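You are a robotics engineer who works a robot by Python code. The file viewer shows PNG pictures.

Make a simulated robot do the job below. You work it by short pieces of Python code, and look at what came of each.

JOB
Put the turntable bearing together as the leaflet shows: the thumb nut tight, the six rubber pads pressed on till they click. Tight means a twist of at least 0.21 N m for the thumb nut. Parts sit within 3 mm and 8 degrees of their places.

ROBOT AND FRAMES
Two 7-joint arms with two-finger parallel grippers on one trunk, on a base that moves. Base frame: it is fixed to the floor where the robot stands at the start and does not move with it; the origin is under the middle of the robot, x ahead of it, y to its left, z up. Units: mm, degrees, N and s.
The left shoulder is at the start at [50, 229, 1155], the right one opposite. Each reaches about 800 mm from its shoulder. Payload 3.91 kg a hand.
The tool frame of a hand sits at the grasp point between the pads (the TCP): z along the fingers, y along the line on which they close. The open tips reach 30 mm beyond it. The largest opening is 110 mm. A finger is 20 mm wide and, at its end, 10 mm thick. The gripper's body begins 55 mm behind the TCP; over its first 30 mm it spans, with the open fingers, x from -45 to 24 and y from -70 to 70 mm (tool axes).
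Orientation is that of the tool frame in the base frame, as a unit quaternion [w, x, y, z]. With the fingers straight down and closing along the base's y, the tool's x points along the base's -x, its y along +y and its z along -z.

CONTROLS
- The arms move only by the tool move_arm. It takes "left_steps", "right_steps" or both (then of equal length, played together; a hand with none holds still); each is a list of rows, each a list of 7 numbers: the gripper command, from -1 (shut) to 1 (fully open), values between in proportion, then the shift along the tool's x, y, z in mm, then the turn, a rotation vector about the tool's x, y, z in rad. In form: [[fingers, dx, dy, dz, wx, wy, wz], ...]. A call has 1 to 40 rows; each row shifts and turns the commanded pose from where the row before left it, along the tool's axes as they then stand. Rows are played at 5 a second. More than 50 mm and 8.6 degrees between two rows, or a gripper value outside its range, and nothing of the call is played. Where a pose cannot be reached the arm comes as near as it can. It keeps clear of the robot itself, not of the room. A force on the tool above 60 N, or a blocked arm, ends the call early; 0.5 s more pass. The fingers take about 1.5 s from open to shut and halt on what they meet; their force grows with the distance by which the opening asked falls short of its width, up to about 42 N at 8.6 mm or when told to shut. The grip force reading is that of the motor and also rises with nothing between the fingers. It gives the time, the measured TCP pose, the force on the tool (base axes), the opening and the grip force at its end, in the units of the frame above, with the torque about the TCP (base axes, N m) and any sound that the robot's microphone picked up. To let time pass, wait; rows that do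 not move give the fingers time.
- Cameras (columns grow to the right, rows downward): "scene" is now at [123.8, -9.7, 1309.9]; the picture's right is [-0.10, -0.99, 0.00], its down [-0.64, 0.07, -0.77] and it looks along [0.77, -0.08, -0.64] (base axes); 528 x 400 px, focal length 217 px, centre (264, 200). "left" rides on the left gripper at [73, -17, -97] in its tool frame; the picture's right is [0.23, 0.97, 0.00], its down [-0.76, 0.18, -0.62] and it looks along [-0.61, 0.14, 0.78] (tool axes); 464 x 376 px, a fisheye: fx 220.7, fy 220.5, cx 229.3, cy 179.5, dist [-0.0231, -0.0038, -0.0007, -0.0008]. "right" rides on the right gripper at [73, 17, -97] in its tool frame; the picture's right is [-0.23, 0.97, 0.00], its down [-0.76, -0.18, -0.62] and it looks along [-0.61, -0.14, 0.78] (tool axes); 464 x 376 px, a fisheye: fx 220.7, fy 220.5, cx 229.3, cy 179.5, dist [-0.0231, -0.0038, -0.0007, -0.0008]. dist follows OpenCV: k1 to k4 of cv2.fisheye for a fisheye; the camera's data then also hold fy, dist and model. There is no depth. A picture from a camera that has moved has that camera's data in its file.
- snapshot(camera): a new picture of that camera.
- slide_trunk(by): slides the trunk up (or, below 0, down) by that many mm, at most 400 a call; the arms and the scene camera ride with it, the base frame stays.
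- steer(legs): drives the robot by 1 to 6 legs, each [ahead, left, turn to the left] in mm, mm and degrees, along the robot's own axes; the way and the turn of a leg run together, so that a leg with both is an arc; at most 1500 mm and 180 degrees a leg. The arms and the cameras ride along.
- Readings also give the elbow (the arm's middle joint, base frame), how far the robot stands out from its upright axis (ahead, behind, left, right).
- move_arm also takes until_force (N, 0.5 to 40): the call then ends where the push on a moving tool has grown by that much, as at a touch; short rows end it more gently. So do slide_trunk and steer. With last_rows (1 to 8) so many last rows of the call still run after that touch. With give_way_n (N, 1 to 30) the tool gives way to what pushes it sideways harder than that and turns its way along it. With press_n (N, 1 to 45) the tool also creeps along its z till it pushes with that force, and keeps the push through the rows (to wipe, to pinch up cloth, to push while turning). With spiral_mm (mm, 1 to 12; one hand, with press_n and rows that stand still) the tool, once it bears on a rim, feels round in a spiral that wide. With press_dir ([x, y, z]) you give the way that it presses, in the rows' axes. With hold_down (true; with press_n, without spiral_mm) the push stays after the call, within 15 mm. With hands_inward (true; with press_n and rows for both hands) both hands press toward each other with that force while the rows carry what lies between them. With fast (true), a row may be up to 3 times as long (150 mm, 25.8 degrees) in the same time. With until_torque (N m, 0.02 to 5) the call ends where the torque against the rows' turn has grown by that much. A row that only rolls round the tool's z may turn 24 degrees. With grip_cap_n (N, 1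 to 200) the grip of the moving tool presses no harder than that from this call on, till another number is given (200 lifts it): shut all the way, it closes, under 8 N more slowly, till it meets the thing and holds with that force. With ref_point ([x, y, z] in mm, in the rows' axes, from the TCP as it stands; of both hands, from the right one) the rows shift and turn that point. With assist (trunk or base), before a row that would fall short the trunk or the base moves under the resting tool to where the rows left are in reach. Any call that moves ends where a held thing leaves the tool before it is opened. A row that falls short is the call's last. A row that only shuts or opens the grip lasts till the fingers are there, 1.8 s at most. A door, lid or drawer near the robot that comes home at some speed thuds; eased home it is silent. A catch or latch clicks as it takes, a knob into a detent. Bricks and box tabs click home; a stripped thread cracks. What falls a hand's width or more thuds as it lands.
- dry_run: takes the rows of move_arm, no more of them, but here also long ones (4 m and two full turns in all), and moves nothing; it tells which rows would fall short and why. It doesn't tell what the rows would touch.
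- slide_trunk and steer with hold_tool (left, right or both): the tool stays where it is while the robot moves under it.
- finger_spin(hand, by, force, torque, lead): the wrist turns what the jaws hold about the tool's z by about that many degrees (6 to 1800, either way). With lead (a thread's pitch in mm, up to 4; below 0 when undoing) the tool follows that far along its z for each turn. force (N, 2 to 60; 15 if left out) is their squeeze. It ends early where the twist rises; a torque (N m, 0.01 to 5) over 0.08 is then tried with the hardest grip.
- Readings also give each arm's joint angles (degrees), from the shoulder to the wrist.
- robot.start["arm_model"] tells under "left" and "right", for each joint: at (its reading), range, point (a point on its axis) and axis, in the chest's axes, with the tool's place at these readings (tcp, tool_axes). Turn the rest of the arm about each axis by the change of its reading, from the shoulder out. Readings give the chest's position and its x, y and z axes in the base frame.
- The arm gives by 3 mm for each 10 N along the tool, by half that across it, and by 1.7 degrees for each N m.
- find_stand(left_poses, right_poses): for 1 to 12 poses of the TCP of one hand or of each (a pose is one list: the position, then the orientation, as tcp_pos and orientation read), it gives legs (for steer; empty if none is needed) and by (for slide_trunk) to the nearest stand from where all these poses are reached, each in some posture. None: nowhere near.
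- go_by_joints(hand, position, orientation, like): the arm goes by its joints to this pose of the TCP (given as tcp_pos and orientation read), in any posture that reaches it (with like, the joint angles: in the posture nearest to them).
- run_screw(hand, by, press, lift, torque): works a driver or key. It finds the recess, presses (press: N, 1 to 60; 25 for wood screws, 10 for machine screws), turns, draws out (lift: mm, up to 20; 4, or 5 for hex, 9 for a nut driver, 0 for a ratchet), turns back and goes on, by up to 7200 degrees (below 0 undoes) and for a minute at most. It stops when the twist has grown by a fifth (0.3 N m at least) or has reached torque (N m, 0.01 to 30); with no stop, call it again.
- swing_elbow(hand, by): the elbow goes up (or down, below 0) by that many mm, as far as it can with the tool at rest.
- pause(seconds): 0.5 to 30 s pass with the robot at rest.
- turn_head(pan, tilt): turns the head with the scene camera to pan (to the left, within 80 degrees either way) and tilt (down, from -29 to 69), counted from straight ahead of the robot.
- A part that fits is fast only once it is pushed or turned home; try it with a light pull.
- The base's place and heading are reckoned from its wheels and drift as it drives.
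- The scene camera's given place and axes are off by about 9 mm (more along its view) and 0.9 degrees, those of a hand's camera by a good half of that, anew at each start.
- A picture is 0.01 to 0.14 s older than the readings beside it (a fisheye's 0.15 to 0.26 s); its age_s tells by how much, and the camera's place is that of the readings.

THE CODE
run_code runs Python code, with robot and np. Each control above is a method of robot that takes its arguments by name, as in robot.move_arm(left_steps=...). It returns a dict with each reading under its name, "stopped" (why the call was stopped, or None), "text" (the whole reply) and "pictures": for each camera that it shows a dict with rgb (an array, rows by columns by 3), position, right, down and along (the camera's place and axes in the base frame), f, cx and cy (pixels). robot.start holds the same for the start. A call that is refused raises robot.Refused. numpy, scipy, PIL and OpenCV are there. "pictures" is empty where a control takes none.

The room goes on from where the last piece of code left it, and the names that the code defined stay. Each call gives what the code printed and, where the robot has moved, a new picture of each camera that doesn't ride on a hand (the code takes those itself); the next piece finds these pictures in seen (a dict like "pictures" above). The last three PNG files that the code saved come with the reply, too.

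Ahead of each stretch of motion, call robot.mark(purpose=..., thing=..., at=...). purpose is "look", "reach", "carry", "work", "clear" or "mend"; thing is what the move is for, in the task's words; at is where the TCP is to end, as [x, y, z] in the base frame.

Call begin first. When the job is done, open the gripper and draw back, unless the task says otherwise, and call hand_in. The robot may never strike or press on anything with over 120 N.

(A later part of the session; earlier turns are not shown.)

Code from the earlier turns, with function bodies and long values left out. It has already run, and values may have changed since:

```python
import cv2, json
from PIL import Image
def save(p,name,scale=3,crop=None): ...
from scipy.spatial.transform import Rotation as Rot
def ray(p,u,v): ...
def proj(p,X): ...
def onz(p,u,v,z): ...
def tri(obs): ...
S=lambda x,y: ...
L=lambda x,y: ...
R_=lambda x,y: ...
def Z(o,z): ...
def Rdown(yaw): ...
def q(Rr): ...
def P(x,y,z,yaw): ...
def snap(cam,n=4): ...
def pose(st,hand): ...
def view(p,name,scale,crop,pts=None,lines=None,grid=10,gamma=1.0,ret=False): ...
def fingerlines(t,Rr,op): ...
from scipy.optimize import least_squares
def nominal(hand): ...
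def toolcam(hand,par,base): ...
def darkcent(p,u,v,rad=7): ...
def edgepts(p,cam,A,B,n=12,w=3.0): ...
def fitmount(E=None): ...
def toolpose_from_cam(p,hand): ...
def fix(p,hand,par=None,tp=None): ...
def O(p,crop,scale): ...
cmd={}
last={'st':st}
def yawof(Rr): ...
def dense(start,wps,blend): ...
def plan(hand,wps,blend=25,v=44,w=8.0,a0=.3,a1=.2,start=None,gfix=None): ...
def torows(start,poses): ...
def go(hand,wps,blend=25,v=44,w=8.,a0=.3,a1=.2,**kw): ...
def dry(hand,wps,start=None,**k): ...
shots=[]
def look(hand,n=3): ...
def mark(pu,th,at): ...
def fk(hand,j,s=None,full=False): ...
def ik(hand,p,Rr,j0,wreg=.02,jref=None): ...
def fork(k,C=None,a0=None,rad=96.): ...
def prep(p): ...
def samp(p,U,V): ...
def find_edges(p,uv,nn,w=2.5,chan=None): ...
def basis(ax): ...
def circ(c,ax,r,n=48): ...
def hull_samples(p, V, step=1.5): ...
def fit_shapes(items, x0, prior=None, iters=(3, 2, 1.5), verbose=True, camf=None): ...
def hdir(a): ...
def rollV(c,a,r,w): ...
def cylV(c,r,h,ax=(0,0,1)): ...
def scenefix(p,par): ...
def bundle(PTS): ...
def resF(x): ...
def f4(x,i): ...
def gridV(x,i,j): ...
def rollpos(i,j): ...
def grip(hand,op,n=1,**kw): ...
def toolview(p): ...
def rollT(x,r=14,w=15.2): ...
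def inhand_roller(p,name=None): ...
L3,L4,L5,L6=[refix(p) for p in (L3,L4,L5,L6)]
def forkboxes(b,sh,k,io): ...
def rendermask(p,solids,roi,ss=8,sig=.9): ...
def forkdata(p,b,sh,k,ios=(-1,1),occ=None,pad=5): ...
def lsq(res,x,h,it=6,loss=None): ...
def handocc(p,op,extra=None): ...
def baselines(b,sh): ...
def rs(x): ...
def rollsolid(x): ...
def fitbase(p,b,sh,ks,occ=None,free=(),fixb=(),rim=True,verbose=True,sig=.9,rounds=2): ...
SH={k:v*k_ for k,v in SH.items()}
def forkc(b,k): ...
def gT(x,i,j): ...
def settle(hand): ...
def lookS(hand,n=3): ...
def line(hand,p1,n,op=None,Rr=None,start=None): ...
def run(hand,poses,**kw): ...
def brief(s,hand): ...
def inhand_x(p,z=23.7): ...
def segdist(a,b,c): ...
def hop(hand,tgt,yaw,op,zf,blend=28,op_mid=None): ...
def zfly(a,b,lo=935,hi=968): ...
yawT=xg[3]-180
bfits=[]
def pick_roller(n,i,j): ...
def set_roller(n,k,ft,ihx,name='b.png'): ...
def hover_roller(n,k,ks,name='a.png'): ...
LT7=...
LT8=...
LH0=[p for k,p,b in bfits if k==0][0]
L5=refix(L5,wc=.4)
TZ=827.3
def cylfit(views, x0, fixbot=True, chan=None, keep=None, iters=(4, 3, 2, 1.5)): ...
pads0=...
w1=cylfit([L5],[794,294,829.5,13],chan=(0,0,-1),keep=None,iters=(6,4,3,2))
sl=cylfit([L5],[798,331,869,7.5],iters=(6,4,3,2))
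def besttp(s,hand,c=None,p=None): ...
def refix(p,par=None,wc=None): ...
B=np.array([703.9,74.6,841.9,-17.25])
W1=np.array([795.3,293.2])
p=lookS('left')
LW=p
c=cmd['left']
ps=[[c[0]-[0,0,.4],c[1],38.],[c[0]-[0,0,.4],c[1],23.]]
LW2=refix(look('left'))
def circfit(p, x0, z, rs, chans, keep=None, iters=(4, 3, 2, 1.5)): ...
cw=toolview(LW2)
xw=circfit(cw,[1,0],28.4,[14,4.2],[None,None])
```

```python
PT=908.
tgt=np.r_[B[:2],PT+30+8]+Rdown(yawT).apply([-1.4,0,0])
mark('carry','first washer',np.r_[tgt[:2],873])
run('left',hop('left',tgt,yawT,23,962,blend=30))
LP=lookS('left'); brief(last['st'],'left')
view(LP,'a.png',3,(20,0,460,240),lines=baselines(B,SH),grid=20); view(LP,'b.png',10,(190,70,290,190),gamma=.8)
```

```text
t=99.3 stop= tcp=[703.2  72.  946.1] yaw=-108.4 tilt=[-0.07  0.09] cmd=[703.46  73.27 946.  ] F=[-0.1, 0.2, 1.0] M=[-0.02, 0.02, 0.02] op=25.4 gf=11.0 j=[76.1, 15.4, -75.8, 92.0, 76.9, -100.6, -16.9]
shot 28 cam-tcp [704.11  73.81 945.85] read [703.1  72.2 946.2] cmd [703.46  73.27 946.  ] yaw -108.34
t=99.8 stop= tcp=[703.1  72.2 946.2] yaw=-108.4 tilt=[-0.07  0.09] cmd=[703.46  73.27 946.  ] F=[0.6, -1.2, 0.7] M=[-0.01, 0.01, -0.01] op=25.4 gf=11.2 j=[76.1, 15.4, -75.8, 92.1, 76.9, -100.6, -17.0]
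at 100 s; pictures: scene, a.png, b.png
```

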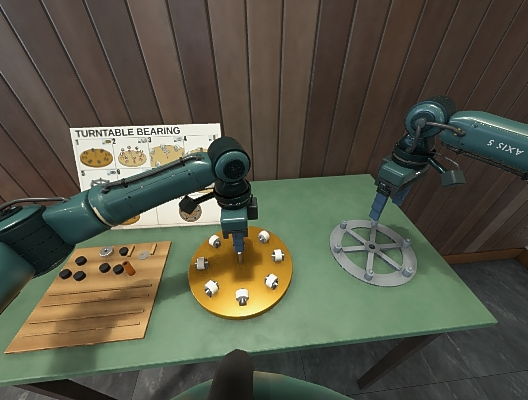

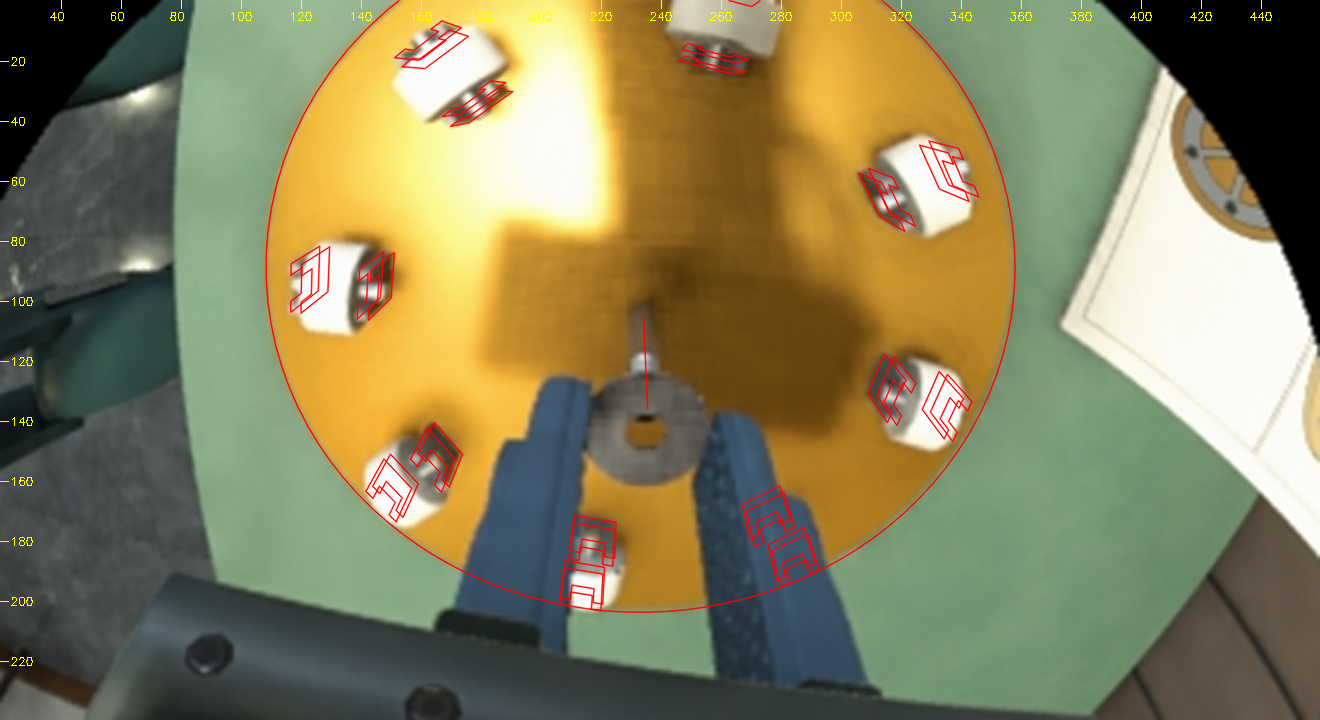

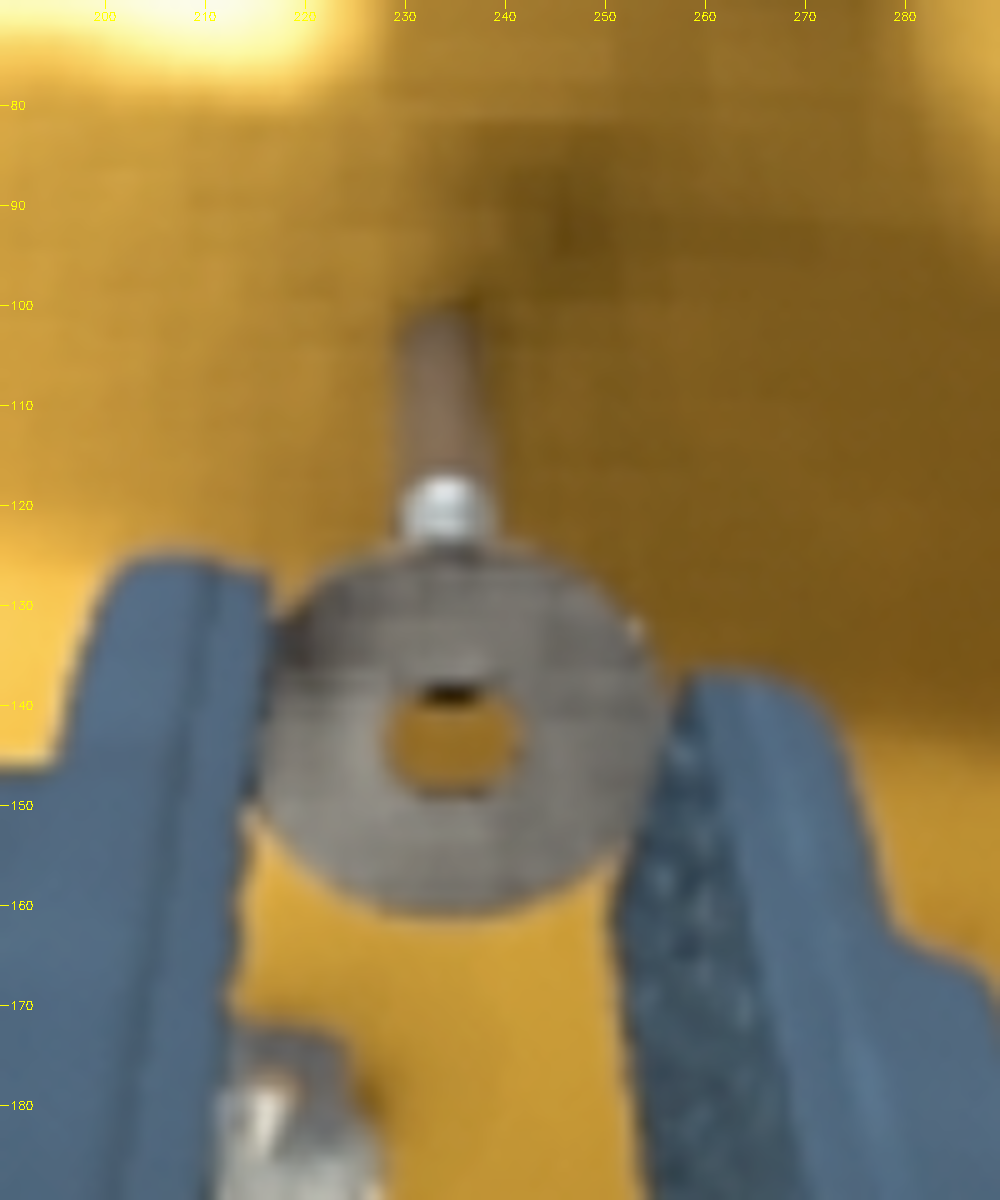

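```python
def rimfit(p,b,occ,fixz=False):
    b=np.array(b,float)
    for w in (4,2.5,2):
        ang=np.arange(0,360,1.5); U=np.stack([np.cos(np.radians(ang)),np.sin(np.radians(ang)),0*ang],1); X=b[:3]+U*SH['Rb']-[0,0,1]
        uv=proj(p,X); nn=proj(p,X+U)-uv; tg=proj(p,X+np.cross([0,0,1],U))-uv; tg/=np.linalg.norm(tg,axis=1)[:,None]; nn-=tg*(nn*tg).sum(1)[:,None]; nn/=np.linalg.norm(nn,axis=1)[:,None]
        vis=(((p['position']-X)*U).sum(1)<-10)&(uv[:,0]>6)&(uv[:,1]>6)&(uv[:,0]<457)&(uv[:,1]<260)&(np.hypot(uv[:,0]-229.3,uv[:,1]-179.5)<230)
        oc=cv2.dilate(occ.astype(np.uint8),np.ones((7,7))); vis&=oc[np.clip(uv[:,1].round().astype(int),0,375),np.clip(uv[:,0].round().astype(int),0,463)]==0
        e,ok,mag=find_edges(p,uv[vis],nn[vis],w,(-.7,0,.7)); Ur=U[vis][ok]; nr=nn[vis][ok]; e=e[ok]
        s=least_squares(lambda x:np.r_[((proj(p,x+Ur*SH['Rb']-[0,0,1])-e)*nr).sum(1)/.3,(x[2]-b[2])*(100 if fixz else 0)],b[:3],loss='cauchy'); b[:3]=s.x
    print('rim',b,len(e),'med %.2f'%(np.median(np.abs(s.fun))*.3)); return b
def totool(p,X): return p['R'].inv().apply(np.array(X)-p['t'])
def rollocc(p): return [totool(p,rollV(forkc(B,kk)+[0,0,16],B[3]+45*kk,15,20)) for kk in range(8)]
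bP=rimfit(LP,B,handocc(LP,25.4,rollocc(LP)))
for k,p,b in bfits[3:6]: print(b,end=' '); rimfit(p,b,handocc(p,27,rollocc(p)+rollsolid(np.array([0,0,23.7,0,0]))))
print('post foot in tool',totool(LP,bP[:3]),'at 66',totool(LP,bP[:3]+[0,0,66]))
cw=toolview(LP)
xw=circfit(cw,[1.4,0],28.4,[14,4.2],[None,None],keep=lambda uv,X:(np.abs(X[:,1])<12)&(uv[:,1]>141.5)|(np.abs(X[:,1])>3)&(np.abs(X[:,1])<12))
V=[circ(bP[:3]+[0,0,z],[0,0,1],4) for z in (0,37,66)]
im1=view(LP,'',14,(205,90,265,170),lines=V+[LP['t']+LP['R'].apply(circ([xw[0],xw[1],28.4],[0,0,1],r_)) for r_ in xw[2:]],gamma=.8,ret=True)
Image.fromarray(im1).save('a.png')
print('rollers')
for kk in (3,4,5,0,1):
    c=forkc(bP,kk); a=B[3]+45*kk
    x=fit_shapes([(LP,lambda x:rollV(c+hdir(a)*x[0]+hdir(a+90)*x[1]+[0,0,x[2]],a,14,15.3),(0,0,-1),None)],[0,0,16],prior=lambda x:[x[1]/.3])
```

```text
rim [703.41  74.86 841.47 -17.25] 118 med 0.10
[703.45  74.97 842.4  -17.55] rim [703.05  74.78 842.48 -17.55] 73 med 0.10
[703.09  75.51 841.46 -17.24] rim [702.81  75.09 841.57 -17.24] 71 med 0.10
[703.82  74.32 841.77 -17.42] rim [703.72  74.33 841.98 -17.42] 72 med 0.10
post foot in tool [  2.24  -0.3  104.91] at 66 [ 2.16 -0.38 38.91]
fit [ 1.52 -0.3  13.81  4.41] n 68 med px 0.20
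rollers
fit [-0.3   0.29 14.33] n 49 med px 0.17
fit [-2.24  0.45 16.8 ] n 53 med px 0.15
fit [ 1.1   0.47 15.8 ] n 54 med px 0.13
fit [-0.85 -0.49 16.32] n 57 med px 0.12
fit [-0.18 -0.24 15.91] n 57 med px 0.11
at 100 s; pictures: a.png
```

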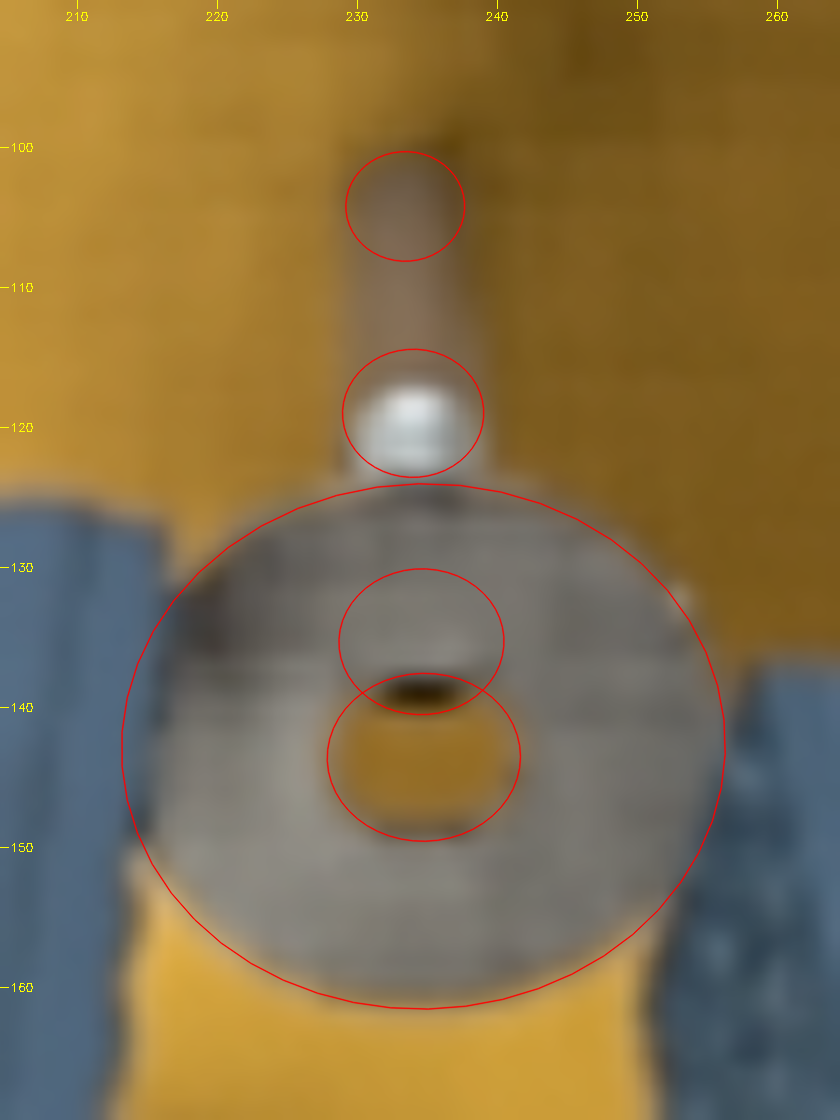

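```python
def down_rows(hand,dxy,steps,op=None):
    c=cmd[hand]; op=c[2] if op is None else op; p=c[0]+c[1].apply([dxy[0],dxy[1],0]); out=[]
    for s_ in steps: p=p-[0,0,s_]; out.append([p,c[1],op])
    return out
run('left',down_rows('left',[.65,-.05],[3,3,1.5,1.2,1.2,1.2,1.5,2.5,3]),until_force=2)
p=lookS('left'); brief(last['st'],'left'); LP2=p
b_=rimfit(p,B,handocc(p,25.4,rollocc(p))); print('post in tool',totool(p,b_[:3]+[0,0,60]))
view(p,'a.png',10,(190,90,290,190),gamma=.8)
```

```text
t=101.9 stop= tcp=[704.   73.8 928.5] yaw=-108.4 tilt=[-0.07  0.09] cmd=[703.62  73.9  927.9 ] F=[-0.2, 0.6, 1.6] M=[-0.01, 0.0, -0.01] op=25.4 gf=11.1 j=[75.6, 16.0, -78.0, 92.0, 76.4, -98.2, -17.2]
shot 29 cam-tcp [703.79  73.86 928.93] read [703.9  73.7 928.8] cmd [703.62  73.9  927.9 ] yaw -108.38
t=102.4 stop= tcp=[703.9  73.7 928.8] yaw=-108.4 tilt=[-0.07  0.09] cmd=[703.62  73.9  927.9 ] F=[0.0, -1.1, 0.0] M=[0.01, 0.02, 0.0] op=25.4 gf=10.8 j=[75.6, 16.0, -78.0, 92.0, 76.5, -98.2, -17.2]
rim [703.41  74.72 841.89 -17.25] 105 med 0.10
post in tool [ 0.69 -0.4  26.64]
at 102 s; pictures: scene, a.png
```

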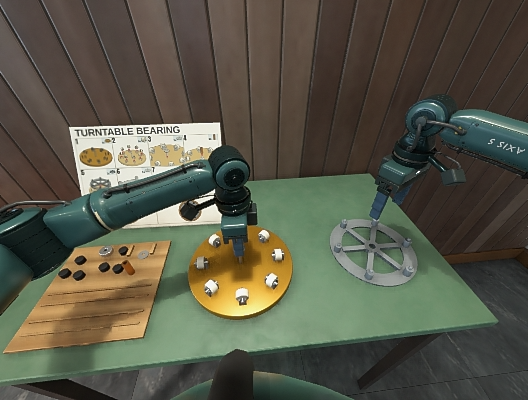

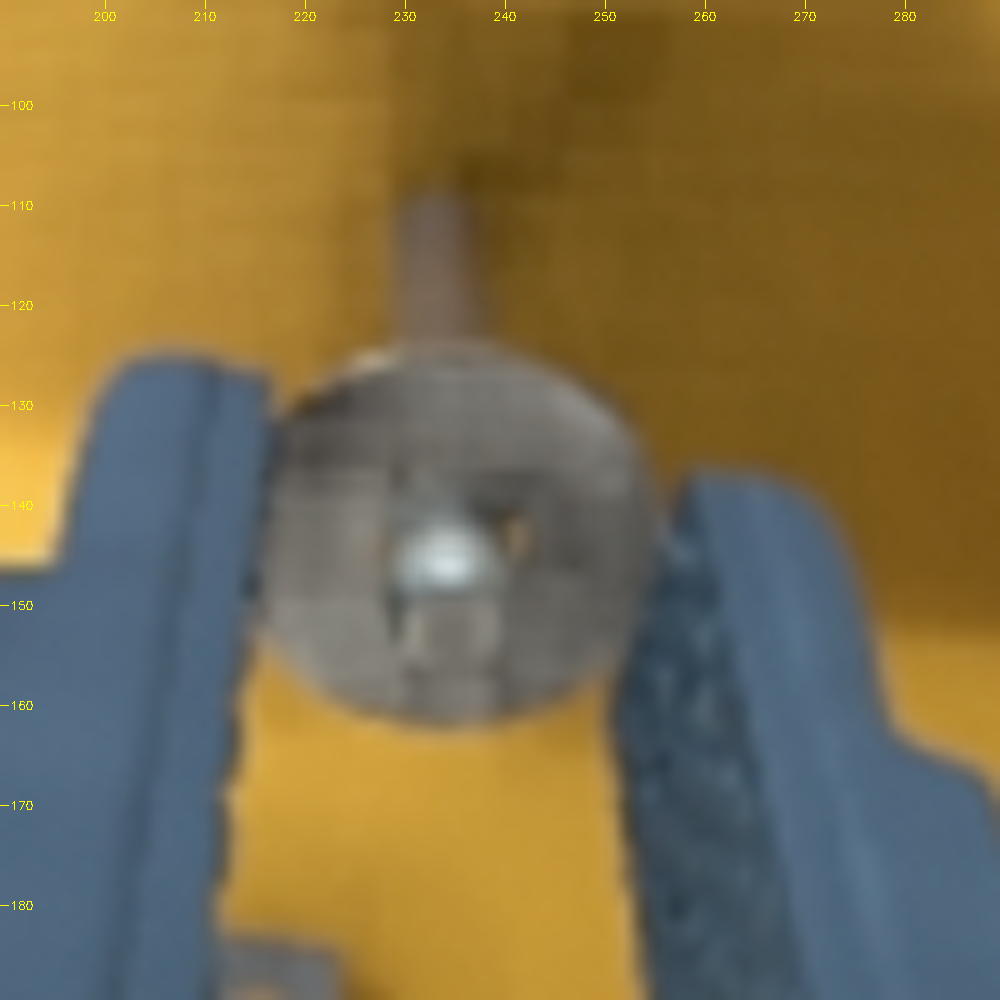

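```python
run('left',down_rows('left',[-.5,0],[5]*10+[3,2,1.5]),until_force=4)
p=lookS('left'); view(p,'a.png',8,(180,100,300,220),gamma=.8)
```

```text
t=103.9 stop=stopped in row 5 (left hand): the force on the tool changed by as much as was asked; the c tcp=[701.4  73.7 914.7] yaw=-108.4 tilt=[-0.07  0.09] cmd=[703.46  73.43 914.7 ] F=[0.1, -0.6, -0.2] M=[-0.01, 0.02, -0.02] op=25.4 gf=11.4 j=[74.3, 15.8, -78.8, 91.5, 75.1, -96.9, -17.4]
shot 30 cam-tcp [704.28  72.93 914.44] read [701.4  73.6 914.7] cmd [703.46  73.43 914.7 ] yaw -108.40
at 104 s; pictures: scene, a.png
```

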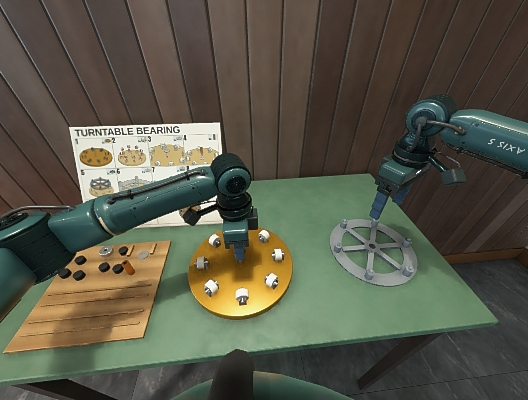

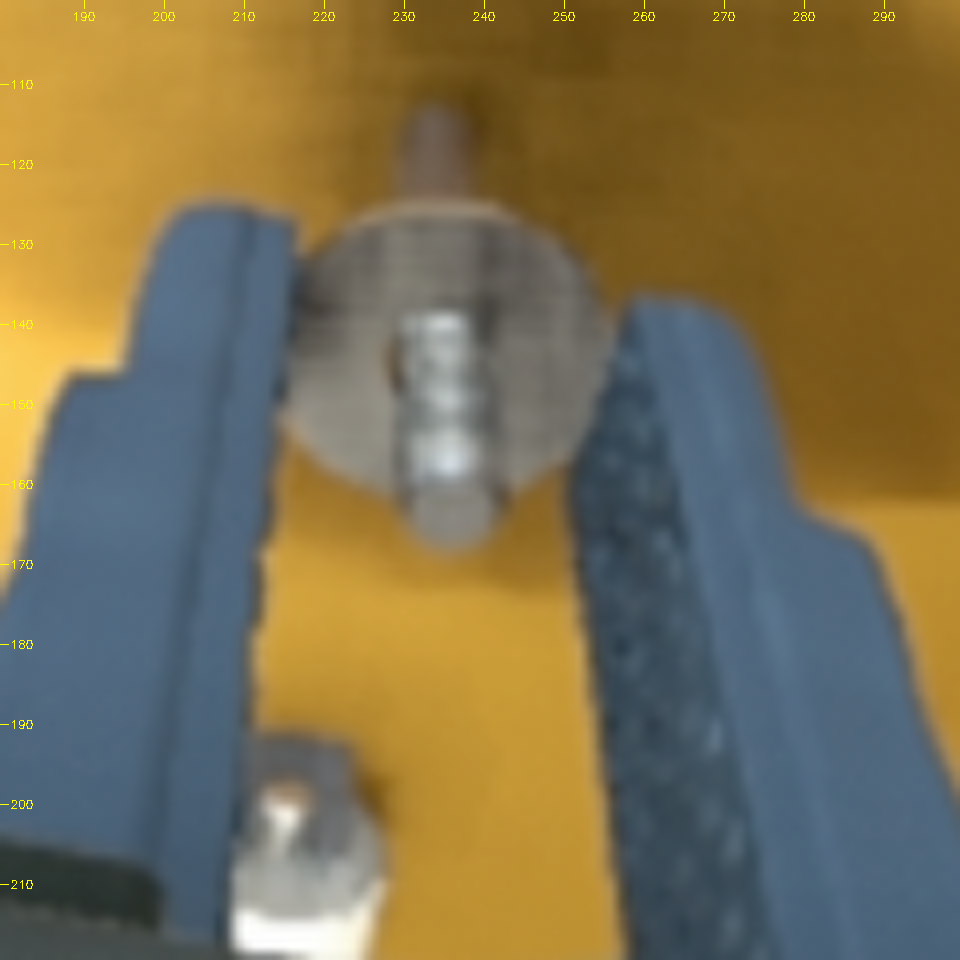

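```python
LP3=p
b_=rimfit(p,B,handocc(p,25.4,rollocc(p))); print('post in tool',totool(p,b_[:3]+[0,0,43]))
cw=toolview(p)
def wV(x,r): return circ(x[:3],Rot.from_rotvec([0,np.radians(x[3]),0]).apply([0,0,1]),r,96)[:-1]
for pp in (LP,LP2,LP3):
    cw=toolview(pp)
    x=fit_shapes([(cw,lambda x:np.vstack([wV(x,14),wV(x+[0,0,1.6,0],14)]),None,lambda uv,X:(np.abs(X[:,1])<12.5)&((np.abs(X[:,1])>5)|(X[:,0]>0)))],[1.5,-.3,28.4,0],prior=lambda x:[(x[2]-28.4)/.2])
view(p,'a.png',14,(205,100,265,175),lines=[circ(b_[:3]+[0,0,z],[0,0,1],4) for z in (0,43,66)],gamma=.8)
```

```text
rim [702.7   75.07 841.98 -17.25] 99 med 0.10
post in tool [ 1.76 -0.02 29.61]
fit [ 1.12  0.06 28.41  4.37] n 46 med px 0.21
fit [ 0.54 -0.27 28.39  1.79] n 52 med px 0.23
fit [ 0.61 -0.25 28.38  1.88] n 51 med px 0.24
at 104 s; pictures: a.png
```

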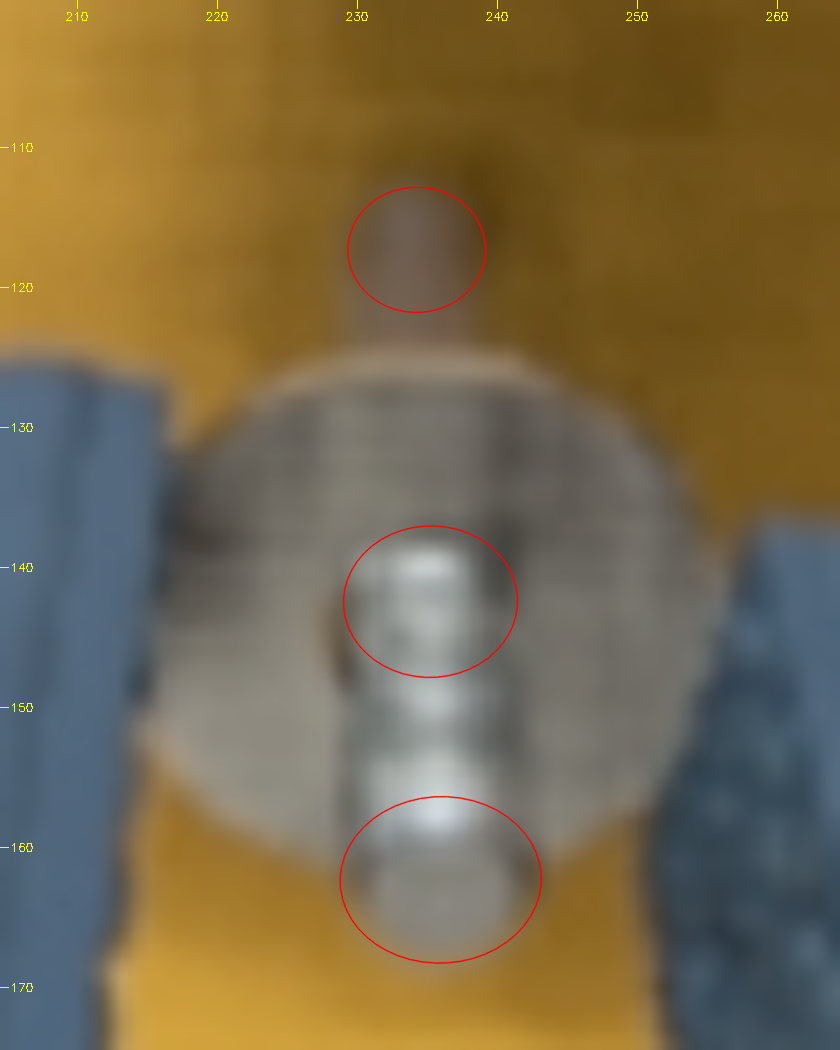

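```python
run('left',down_rows('left',[.8,.25],[.5,1.5,2.5,4,5,5,5,5,5,4,3,1.5,1]),until_force=4)
p=lookS('left'); view(p,'a.png',8,(180,100,300,220),gamma=.8)
```

```text
t=107.2 stop= tcp=[702.7  73.1 873.1] yaw=-108.4 tilt=[-0.07  0.09] cmd=[703.95  74.11 871.7 ] F=[-0.2, -0.3, 1.8] M=[-0.02, -0.04, 0.01] op=25.4 gf=11.3 j=[70.4, 15.9, -81.2, 89.8, 71.3, -92.9, -18.8]
shot 31 cam-tcp [704.19  74.89 870.19] read [702.7  73.  873.1] cmd [703.95  74.11 871.7 ] yaw -108.38
at 108 s; pictures: scene, a.png
```

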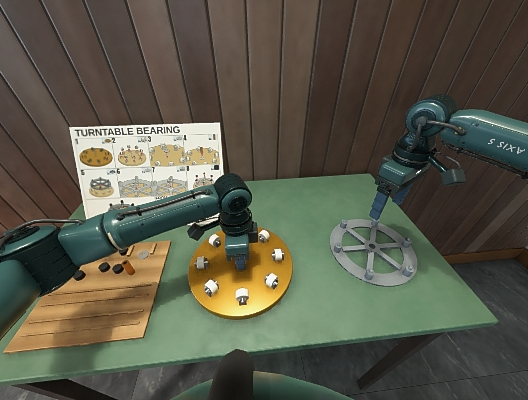

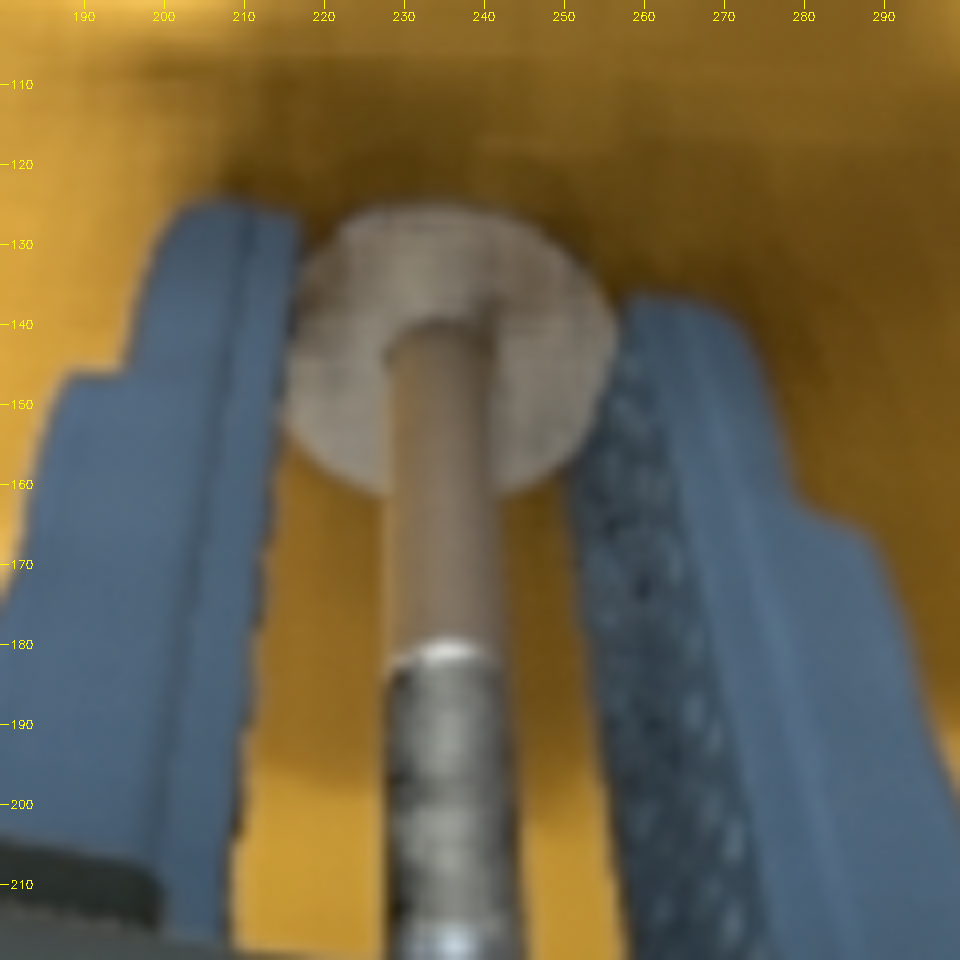

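```python
mark('clear','first washer',cmd['left'][0]); grip('left',37)
SL=np.array([798.1,331.9])+Rdown(yawT).apply([0,0,0])[:2]
mark('reach','sleeve',np.r_[SL,876])
ps=hop('left',np.r_[SL,876],yawT,30,950); ps.append([ps[-1][0],ps[-1][1],30.]); ps.append([ps[-1][0],ps[-1][1],10.5])
s=run('left',ps); assert not s['stopped'] and 12<s['left_opening']<17
B=np.array([703.3,74.8,841.8,-17.25]); PT=908.5
tgt=np.r_[B[:2],PT+48+7]
mark('carry','sleeve',np.r_[tgt[:2],891.5])
run('left',hop('left',tgt,yawT,10.5,980,blend=30))
LS=lookS('left'); brief(last['st'],'left')
view(LS,'a.png',10,(190,70,290,200),gamma=.8)
```

```text
t=108.2 stop= tcp=[705.9  74.1 871.9] yaw=-108.5 tilt=[-0.25 -0.04] cmd=[703.95  74.11 871.7 ] F=[3.6, -1.2, 5.0] M=[0.08, -0.02, -0.05] op=36.0 gf=0.0 j=[70.5, 15.9, -81.2, 89.6, 71.1, -92.8, -18.9]
t=111.9 stop= tcp=[797.5 331.2 877.2] yaw=-108.6 tilt=[0.28 0.2 ] cmd=[798.1 331.9 876. ] F=[-0.8, -0.4, 1.2] M=[0.02, -0.01, -0.02] op=15.0 gf=21.7 j=[66.0, 56.2, -73.9, 100.0, 76.4, -88.5, -48.7]
t=114.8 stop= tcp=[704.2  74.9 962.8] yaw=-108.6 tilt=[ 0.07 -0.09] cmd=[703.3  74.8 963.5] F=[0.3, -0.5, -0.5] M=[0.03, 0.0, 0.0] op=15.0 gf=20.7 j=[81.5, 16.3, -79.1, 92.4, 82.1, -98.8, -16.0]
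shot 32 cam-tcp [705.5   74.49 963.37] read [704.2  74.6 962.9] cmd [703.3  74.8 963.5] yaw -108.48
t=115.3 stop= tcp=[704.2  74.6 962.9] yaw=-108.6 tilt=[0.09 0.07] cmd=[703.3  74.8 963.5] F=[0.5, 0.3, -0.6] M=[0.07, 0.0, 0.0] op=15.0 gf=20.6 j=[81.5, 16.3, -79.1, 92.3, 82.1, -98.9, -16.1]
at 115 s; pictures: scene, a.png
```

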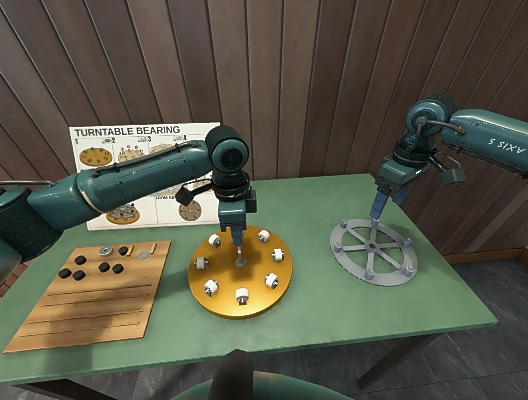

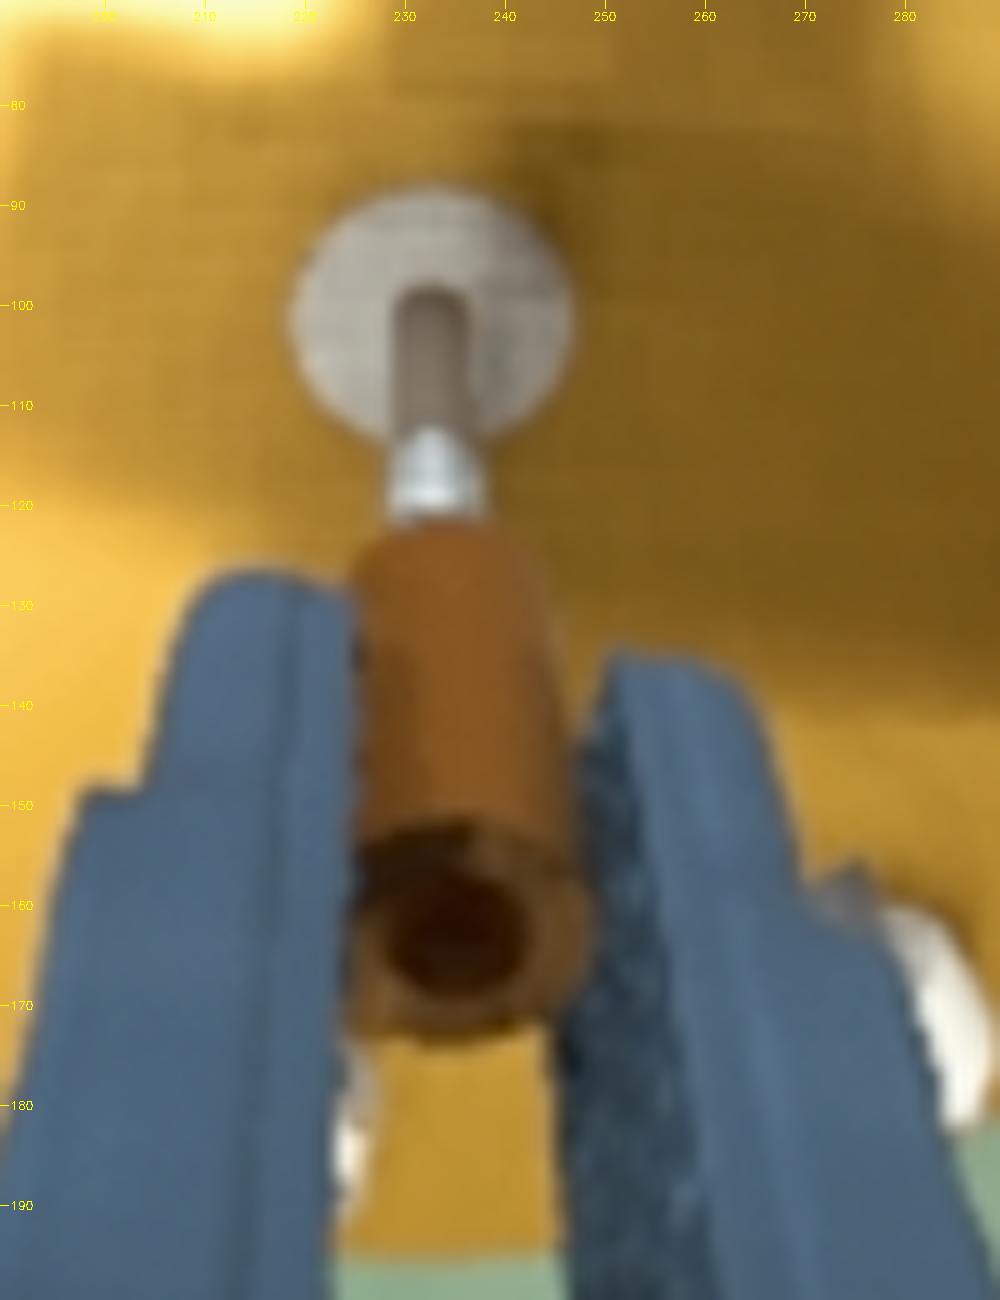

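```python
p=LS; b_=rimfit(p,B,handocc(p,15,rollocc(p))); print('post in tool',totool(p,b_[:3]+[0,0,66]))
wb=fit_shapes([(p,lambda x:cylV([x[0],x[1],b_[2]+1.6],x[2],1.6),(0,0,-1),lambda uv,X:np.abs(uv[:,0]-233)>6)],[b_[0],b_[1],14]); print(totool(p,[wb[0],wb[1],908]))
cw=toolview(p)
zt=876.5-868
xt=circfit(cw,[0,0],zt,[4.35],[(1,1,1)])
xb=fit_shapes([(cw,lambda x:circ([x[0],x[1],zt+40],[0,0,1],8,96)[:-1],None,lambda uv,X:X[:,0]>2)],[0,0])
view(cw,'a.png',12,(205,85,265,185),lines=[circ([xt[0],xt[1],zt],[0,0,1],r_) for r_ in (4.35,8)]+[circ([xb[0],xb[1],zt+40],[0,0,1],8)]+[totool(p,circ(b_[:3]+[0,0,z],[0,0,1],4)) for z in (1.6,38)],gamma=.7)
```

```text
rim [703.5   74.84 841.86 -17.25] 127 med 0.10
post in tool [-0.15 -0.64 55.35]
fit [703.86  74.76  13.98] n 41 med px 0.10
[-0.11 -0.28 55.21]
fit [-0.1   0.02  4.31] n 27 med px 0.12
fit [ 1.18 -0.01] n 18 med px 0.53
at 115 s; pictures: a.png
```

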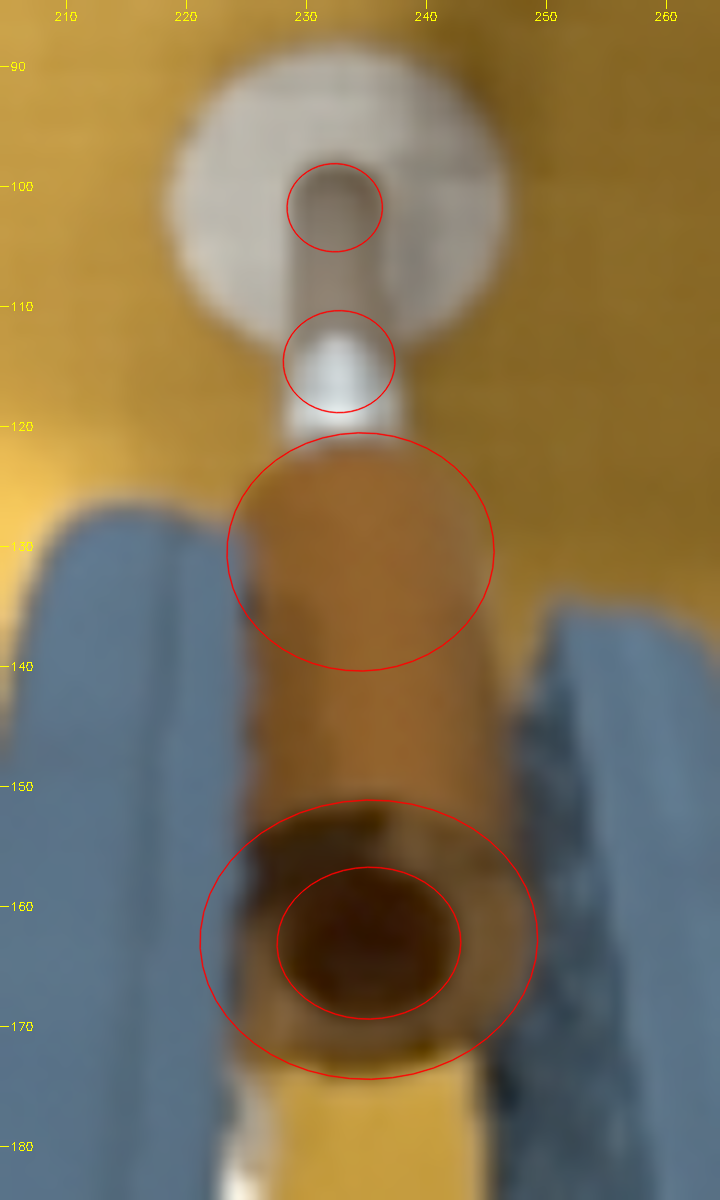

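```python
run('left',down_rows('left',[-.4,-.4],[2.5,3,1.5,1.2,1.2,1.5,2.5,4]+[5]*10+[3,1.5,1]),until_force=4)
p=lookS('left'); brief(last['st'],'left'); view(p,'a.png',8,(180,100,300,220),gamma=.8)
b_=rimfit(p,B,handocc(p,15,rollocc(p))); print('post in tool',totool(p,b_[:3]+[0,0,50]))
```

```text
t=118.2 stop=stopped in row 12 (left hand): the force on the tool changed by as much as was asked; the  tcp=[702.8  73.5 933.6] yaw=-108.6 tilt=[ 0.07 -0.09] cmd=[702.79  74.55 933.6 ] F=[3.2, -0.9, 0.7] M=[0.0, -0.05, -0.01] op=15.0 gf=21.1 j=[78.7, 16.4, -80.8, 92.4, 79.1, -96.3, -16.2]
shot 33 cam-tcp [703.57  75.3  933.49] read [702.8  73.5 933.6] cmd [702.79  74.55 933.6 ] yaw -108.46
t=118.7 stop= tcp=[702.8  73.5 933.6] yaw=-108.6 tilt=[ 0.07 -0.09] cmd=[702.79  74.55 933.6 ] F=[2.6, -1.2, 0.5] M=[-0.05, -0.12, -0.04] op=15.0 gf=20.8 j=[78.7, 16.4, -80.8, 92.4, 79.2, -96.3, -16.2]
rim [703.4   74.59 841.82 -17.25] 115 med 0.10
post in tool [ 0.81  0.23 42.02]
at 119 s; pictures: scene, a.png
```

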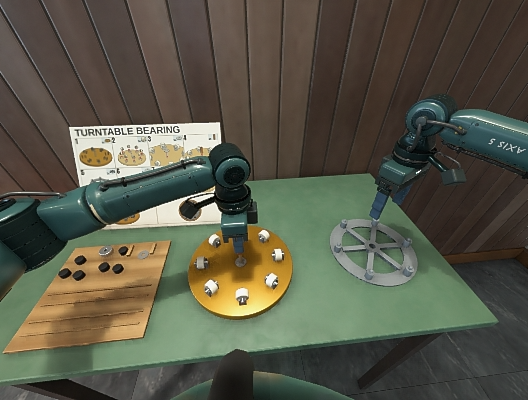

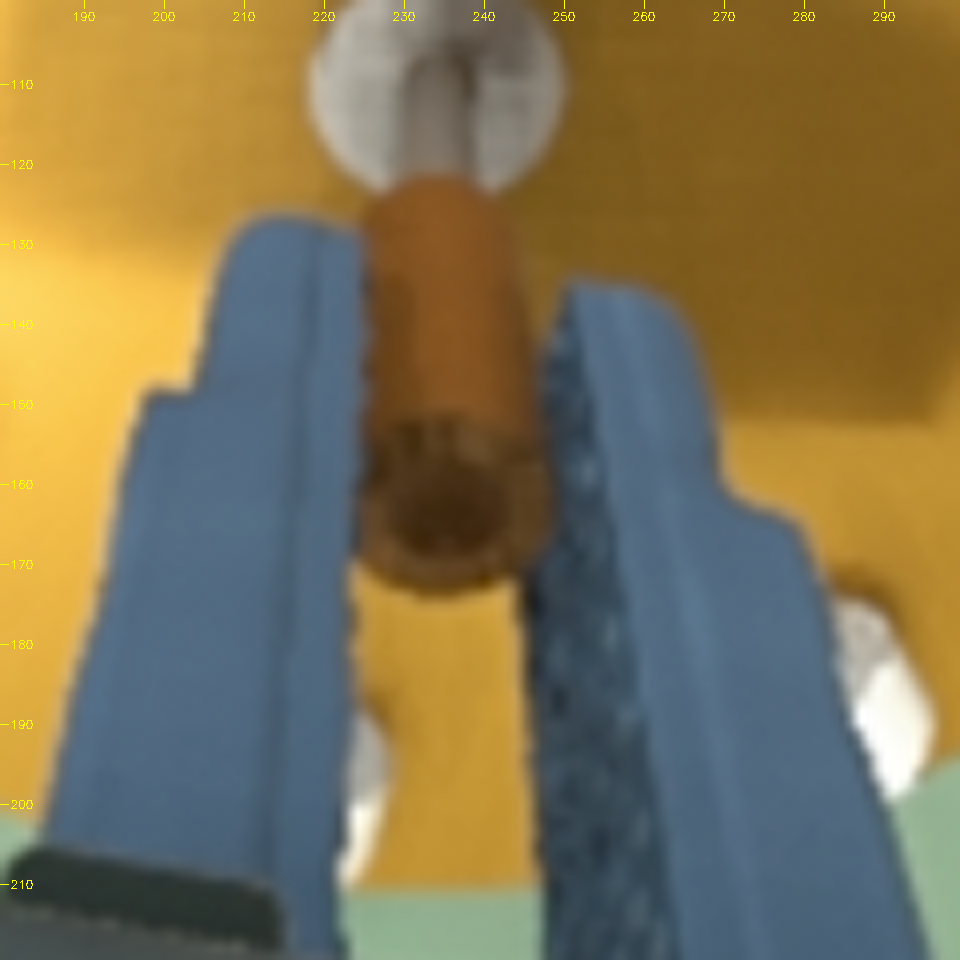

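```python
dz=cmd['left'][0][2]-891.6
run('left',down_rows('left',[.4,.7],[.3,1.5,2.5,4,5,5,5,5,5,dz-38.3,3,2]),until_force=5)
p=lookS('left'); brief(last['st'],'left'); view(p,'a.png',8,(180,100,300,220),gamma=.8)
```

```text
t=120.0 stop=stopped in row 4 (left hand): the force on the tool changed by as much as was asked; the c tcp=[703.   73.6 933.6] yaw=-108.6 tilt=[ 0.07 -0.09] cmd=[702.81  74.55 933.59] F=[0.0, -0.1, 0.6] M=[-0.01, -0.01, 0.01] op=15.0 gf=20.3 j=[78.6, 16.3, -80.8, 92.2, 79.3, -96.4, -16.4]
shot 34 cam-tcp [703.45  74.85 934.07] read [703.   74.4 934.2] cmd [702.81  74.55 933.59] yaw -108.43
t=120.6 stop= tcp=[703.   74.4 934.2] yaw=-108.6 tilt=[ 0.07 -0.09] cmd=[702.81  74.55 933.59] F=[0.1, -0.4, 0.6] M=[-0.04, -0.03, 0.02] op=15.0 gf=20.4 j=[78.6, 16.5, -80.7, 92.3, 79.2, -96.4, -16.5]
at 121 s; pictures: scene, a.png
```

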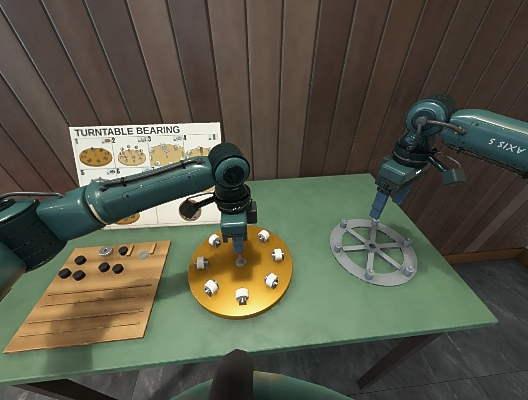

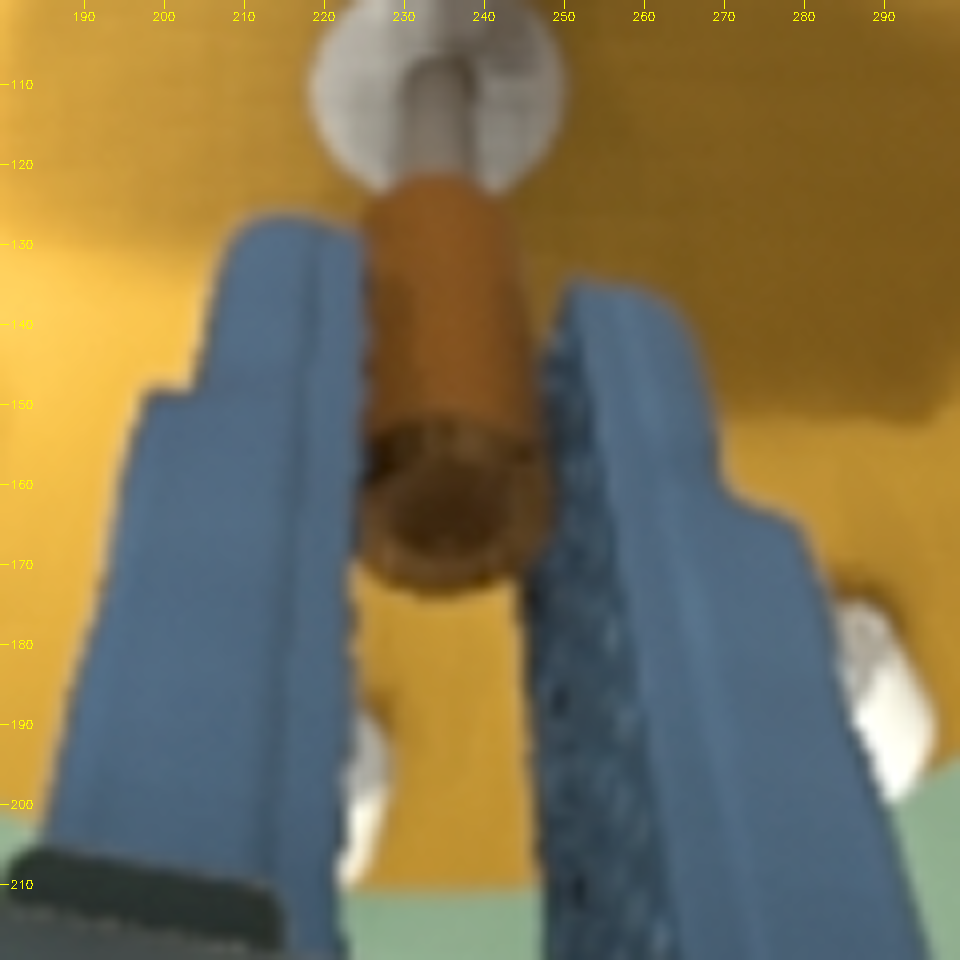

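```python
c=cmd['left']; cmd['left']=[np.r_[(np.array([702.79,74.55,0])+c[1].apply([.4,.7,0]))[:2],933.6],c[1],c[2]]; print(cmd['left'][0])
LS3=p
def lumfit_post(p,b_):
    # post shank silhouette between washer and sleeve, and its foot
    x=fit_shapes([(p,lambda x:cylV([x[0],x[1],b_[2]+40],x[2],38.4),None,lambda uv,X:uv[:,1]<119.5)],[b_[0],b_[1],4],iters=(2,1.5,1.5)); return x
b_=rimfit(p,B,handocc(p,15,rollocc(p))); print('post in tool',totool(p,b_[:3]+[0,0,43]))
x=lumfit_post(p,b_); print(totool(p,[x[0],x[1],885]))
wb=fit_shapes([(p,lambda x:cylV([x[0],x[1],b_[2]+1.6],x[2],1.6),(0,0,-1),lambda uv,X:(np.abs(uv[:,0]-234)>6)&(uv[:,1]<120))],[b_[0],b_[1],14]); print(totool(p,[wb[0],wb[1],885]))
cw=toolview(p); xt=circfit(cw,[0,0],zt,[4.35],[(1,1,1)])
view(cw,'a.png',16,(210,95,260,180),lines=[circ([xt[0],xt[1],zt],[0,0,1],r_) for r_ in (4.35,8)]+[circ([xt[0],xt[1],zt+40],[0,0,1],8)]+[totool(p,circ(b_[:3]+[0,0,z],[0,0,1],4)) for z in (1.6,43)],gamma=.7)
LWv=shots[31]; LWv=refix(LWv)
for z in (38,40,41,42,43,44): print(z,proj(LWv,b_[:3]+[0,0,z]+LWv['R'].apply([4,0,0])))
```

```text
[703.58  74.71 933.6 ]
rim [703.75  75.01 842.15 -17.25] 114 med 0.10
post in tool [ 0.64  0.46 49.03]
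fit [703.71  75.4    4.21] n 21 med px 0.17
[ 1.    0.3  49.18]
fit [703.98  75.01  13.99] n 37 med px 0.12
[ 0.71  0.68 49.18]
fit [-0.13  0.28  4.3 ] n 25 med px 0.21
38 [238.8  172.66]
40 [238.93 175.11]
41 [239.   176.36]
42 [239.06 177.63]
43 [239.13 178.92]
44 [239.19 180.23]
at 121 s; pictures: a.png
```

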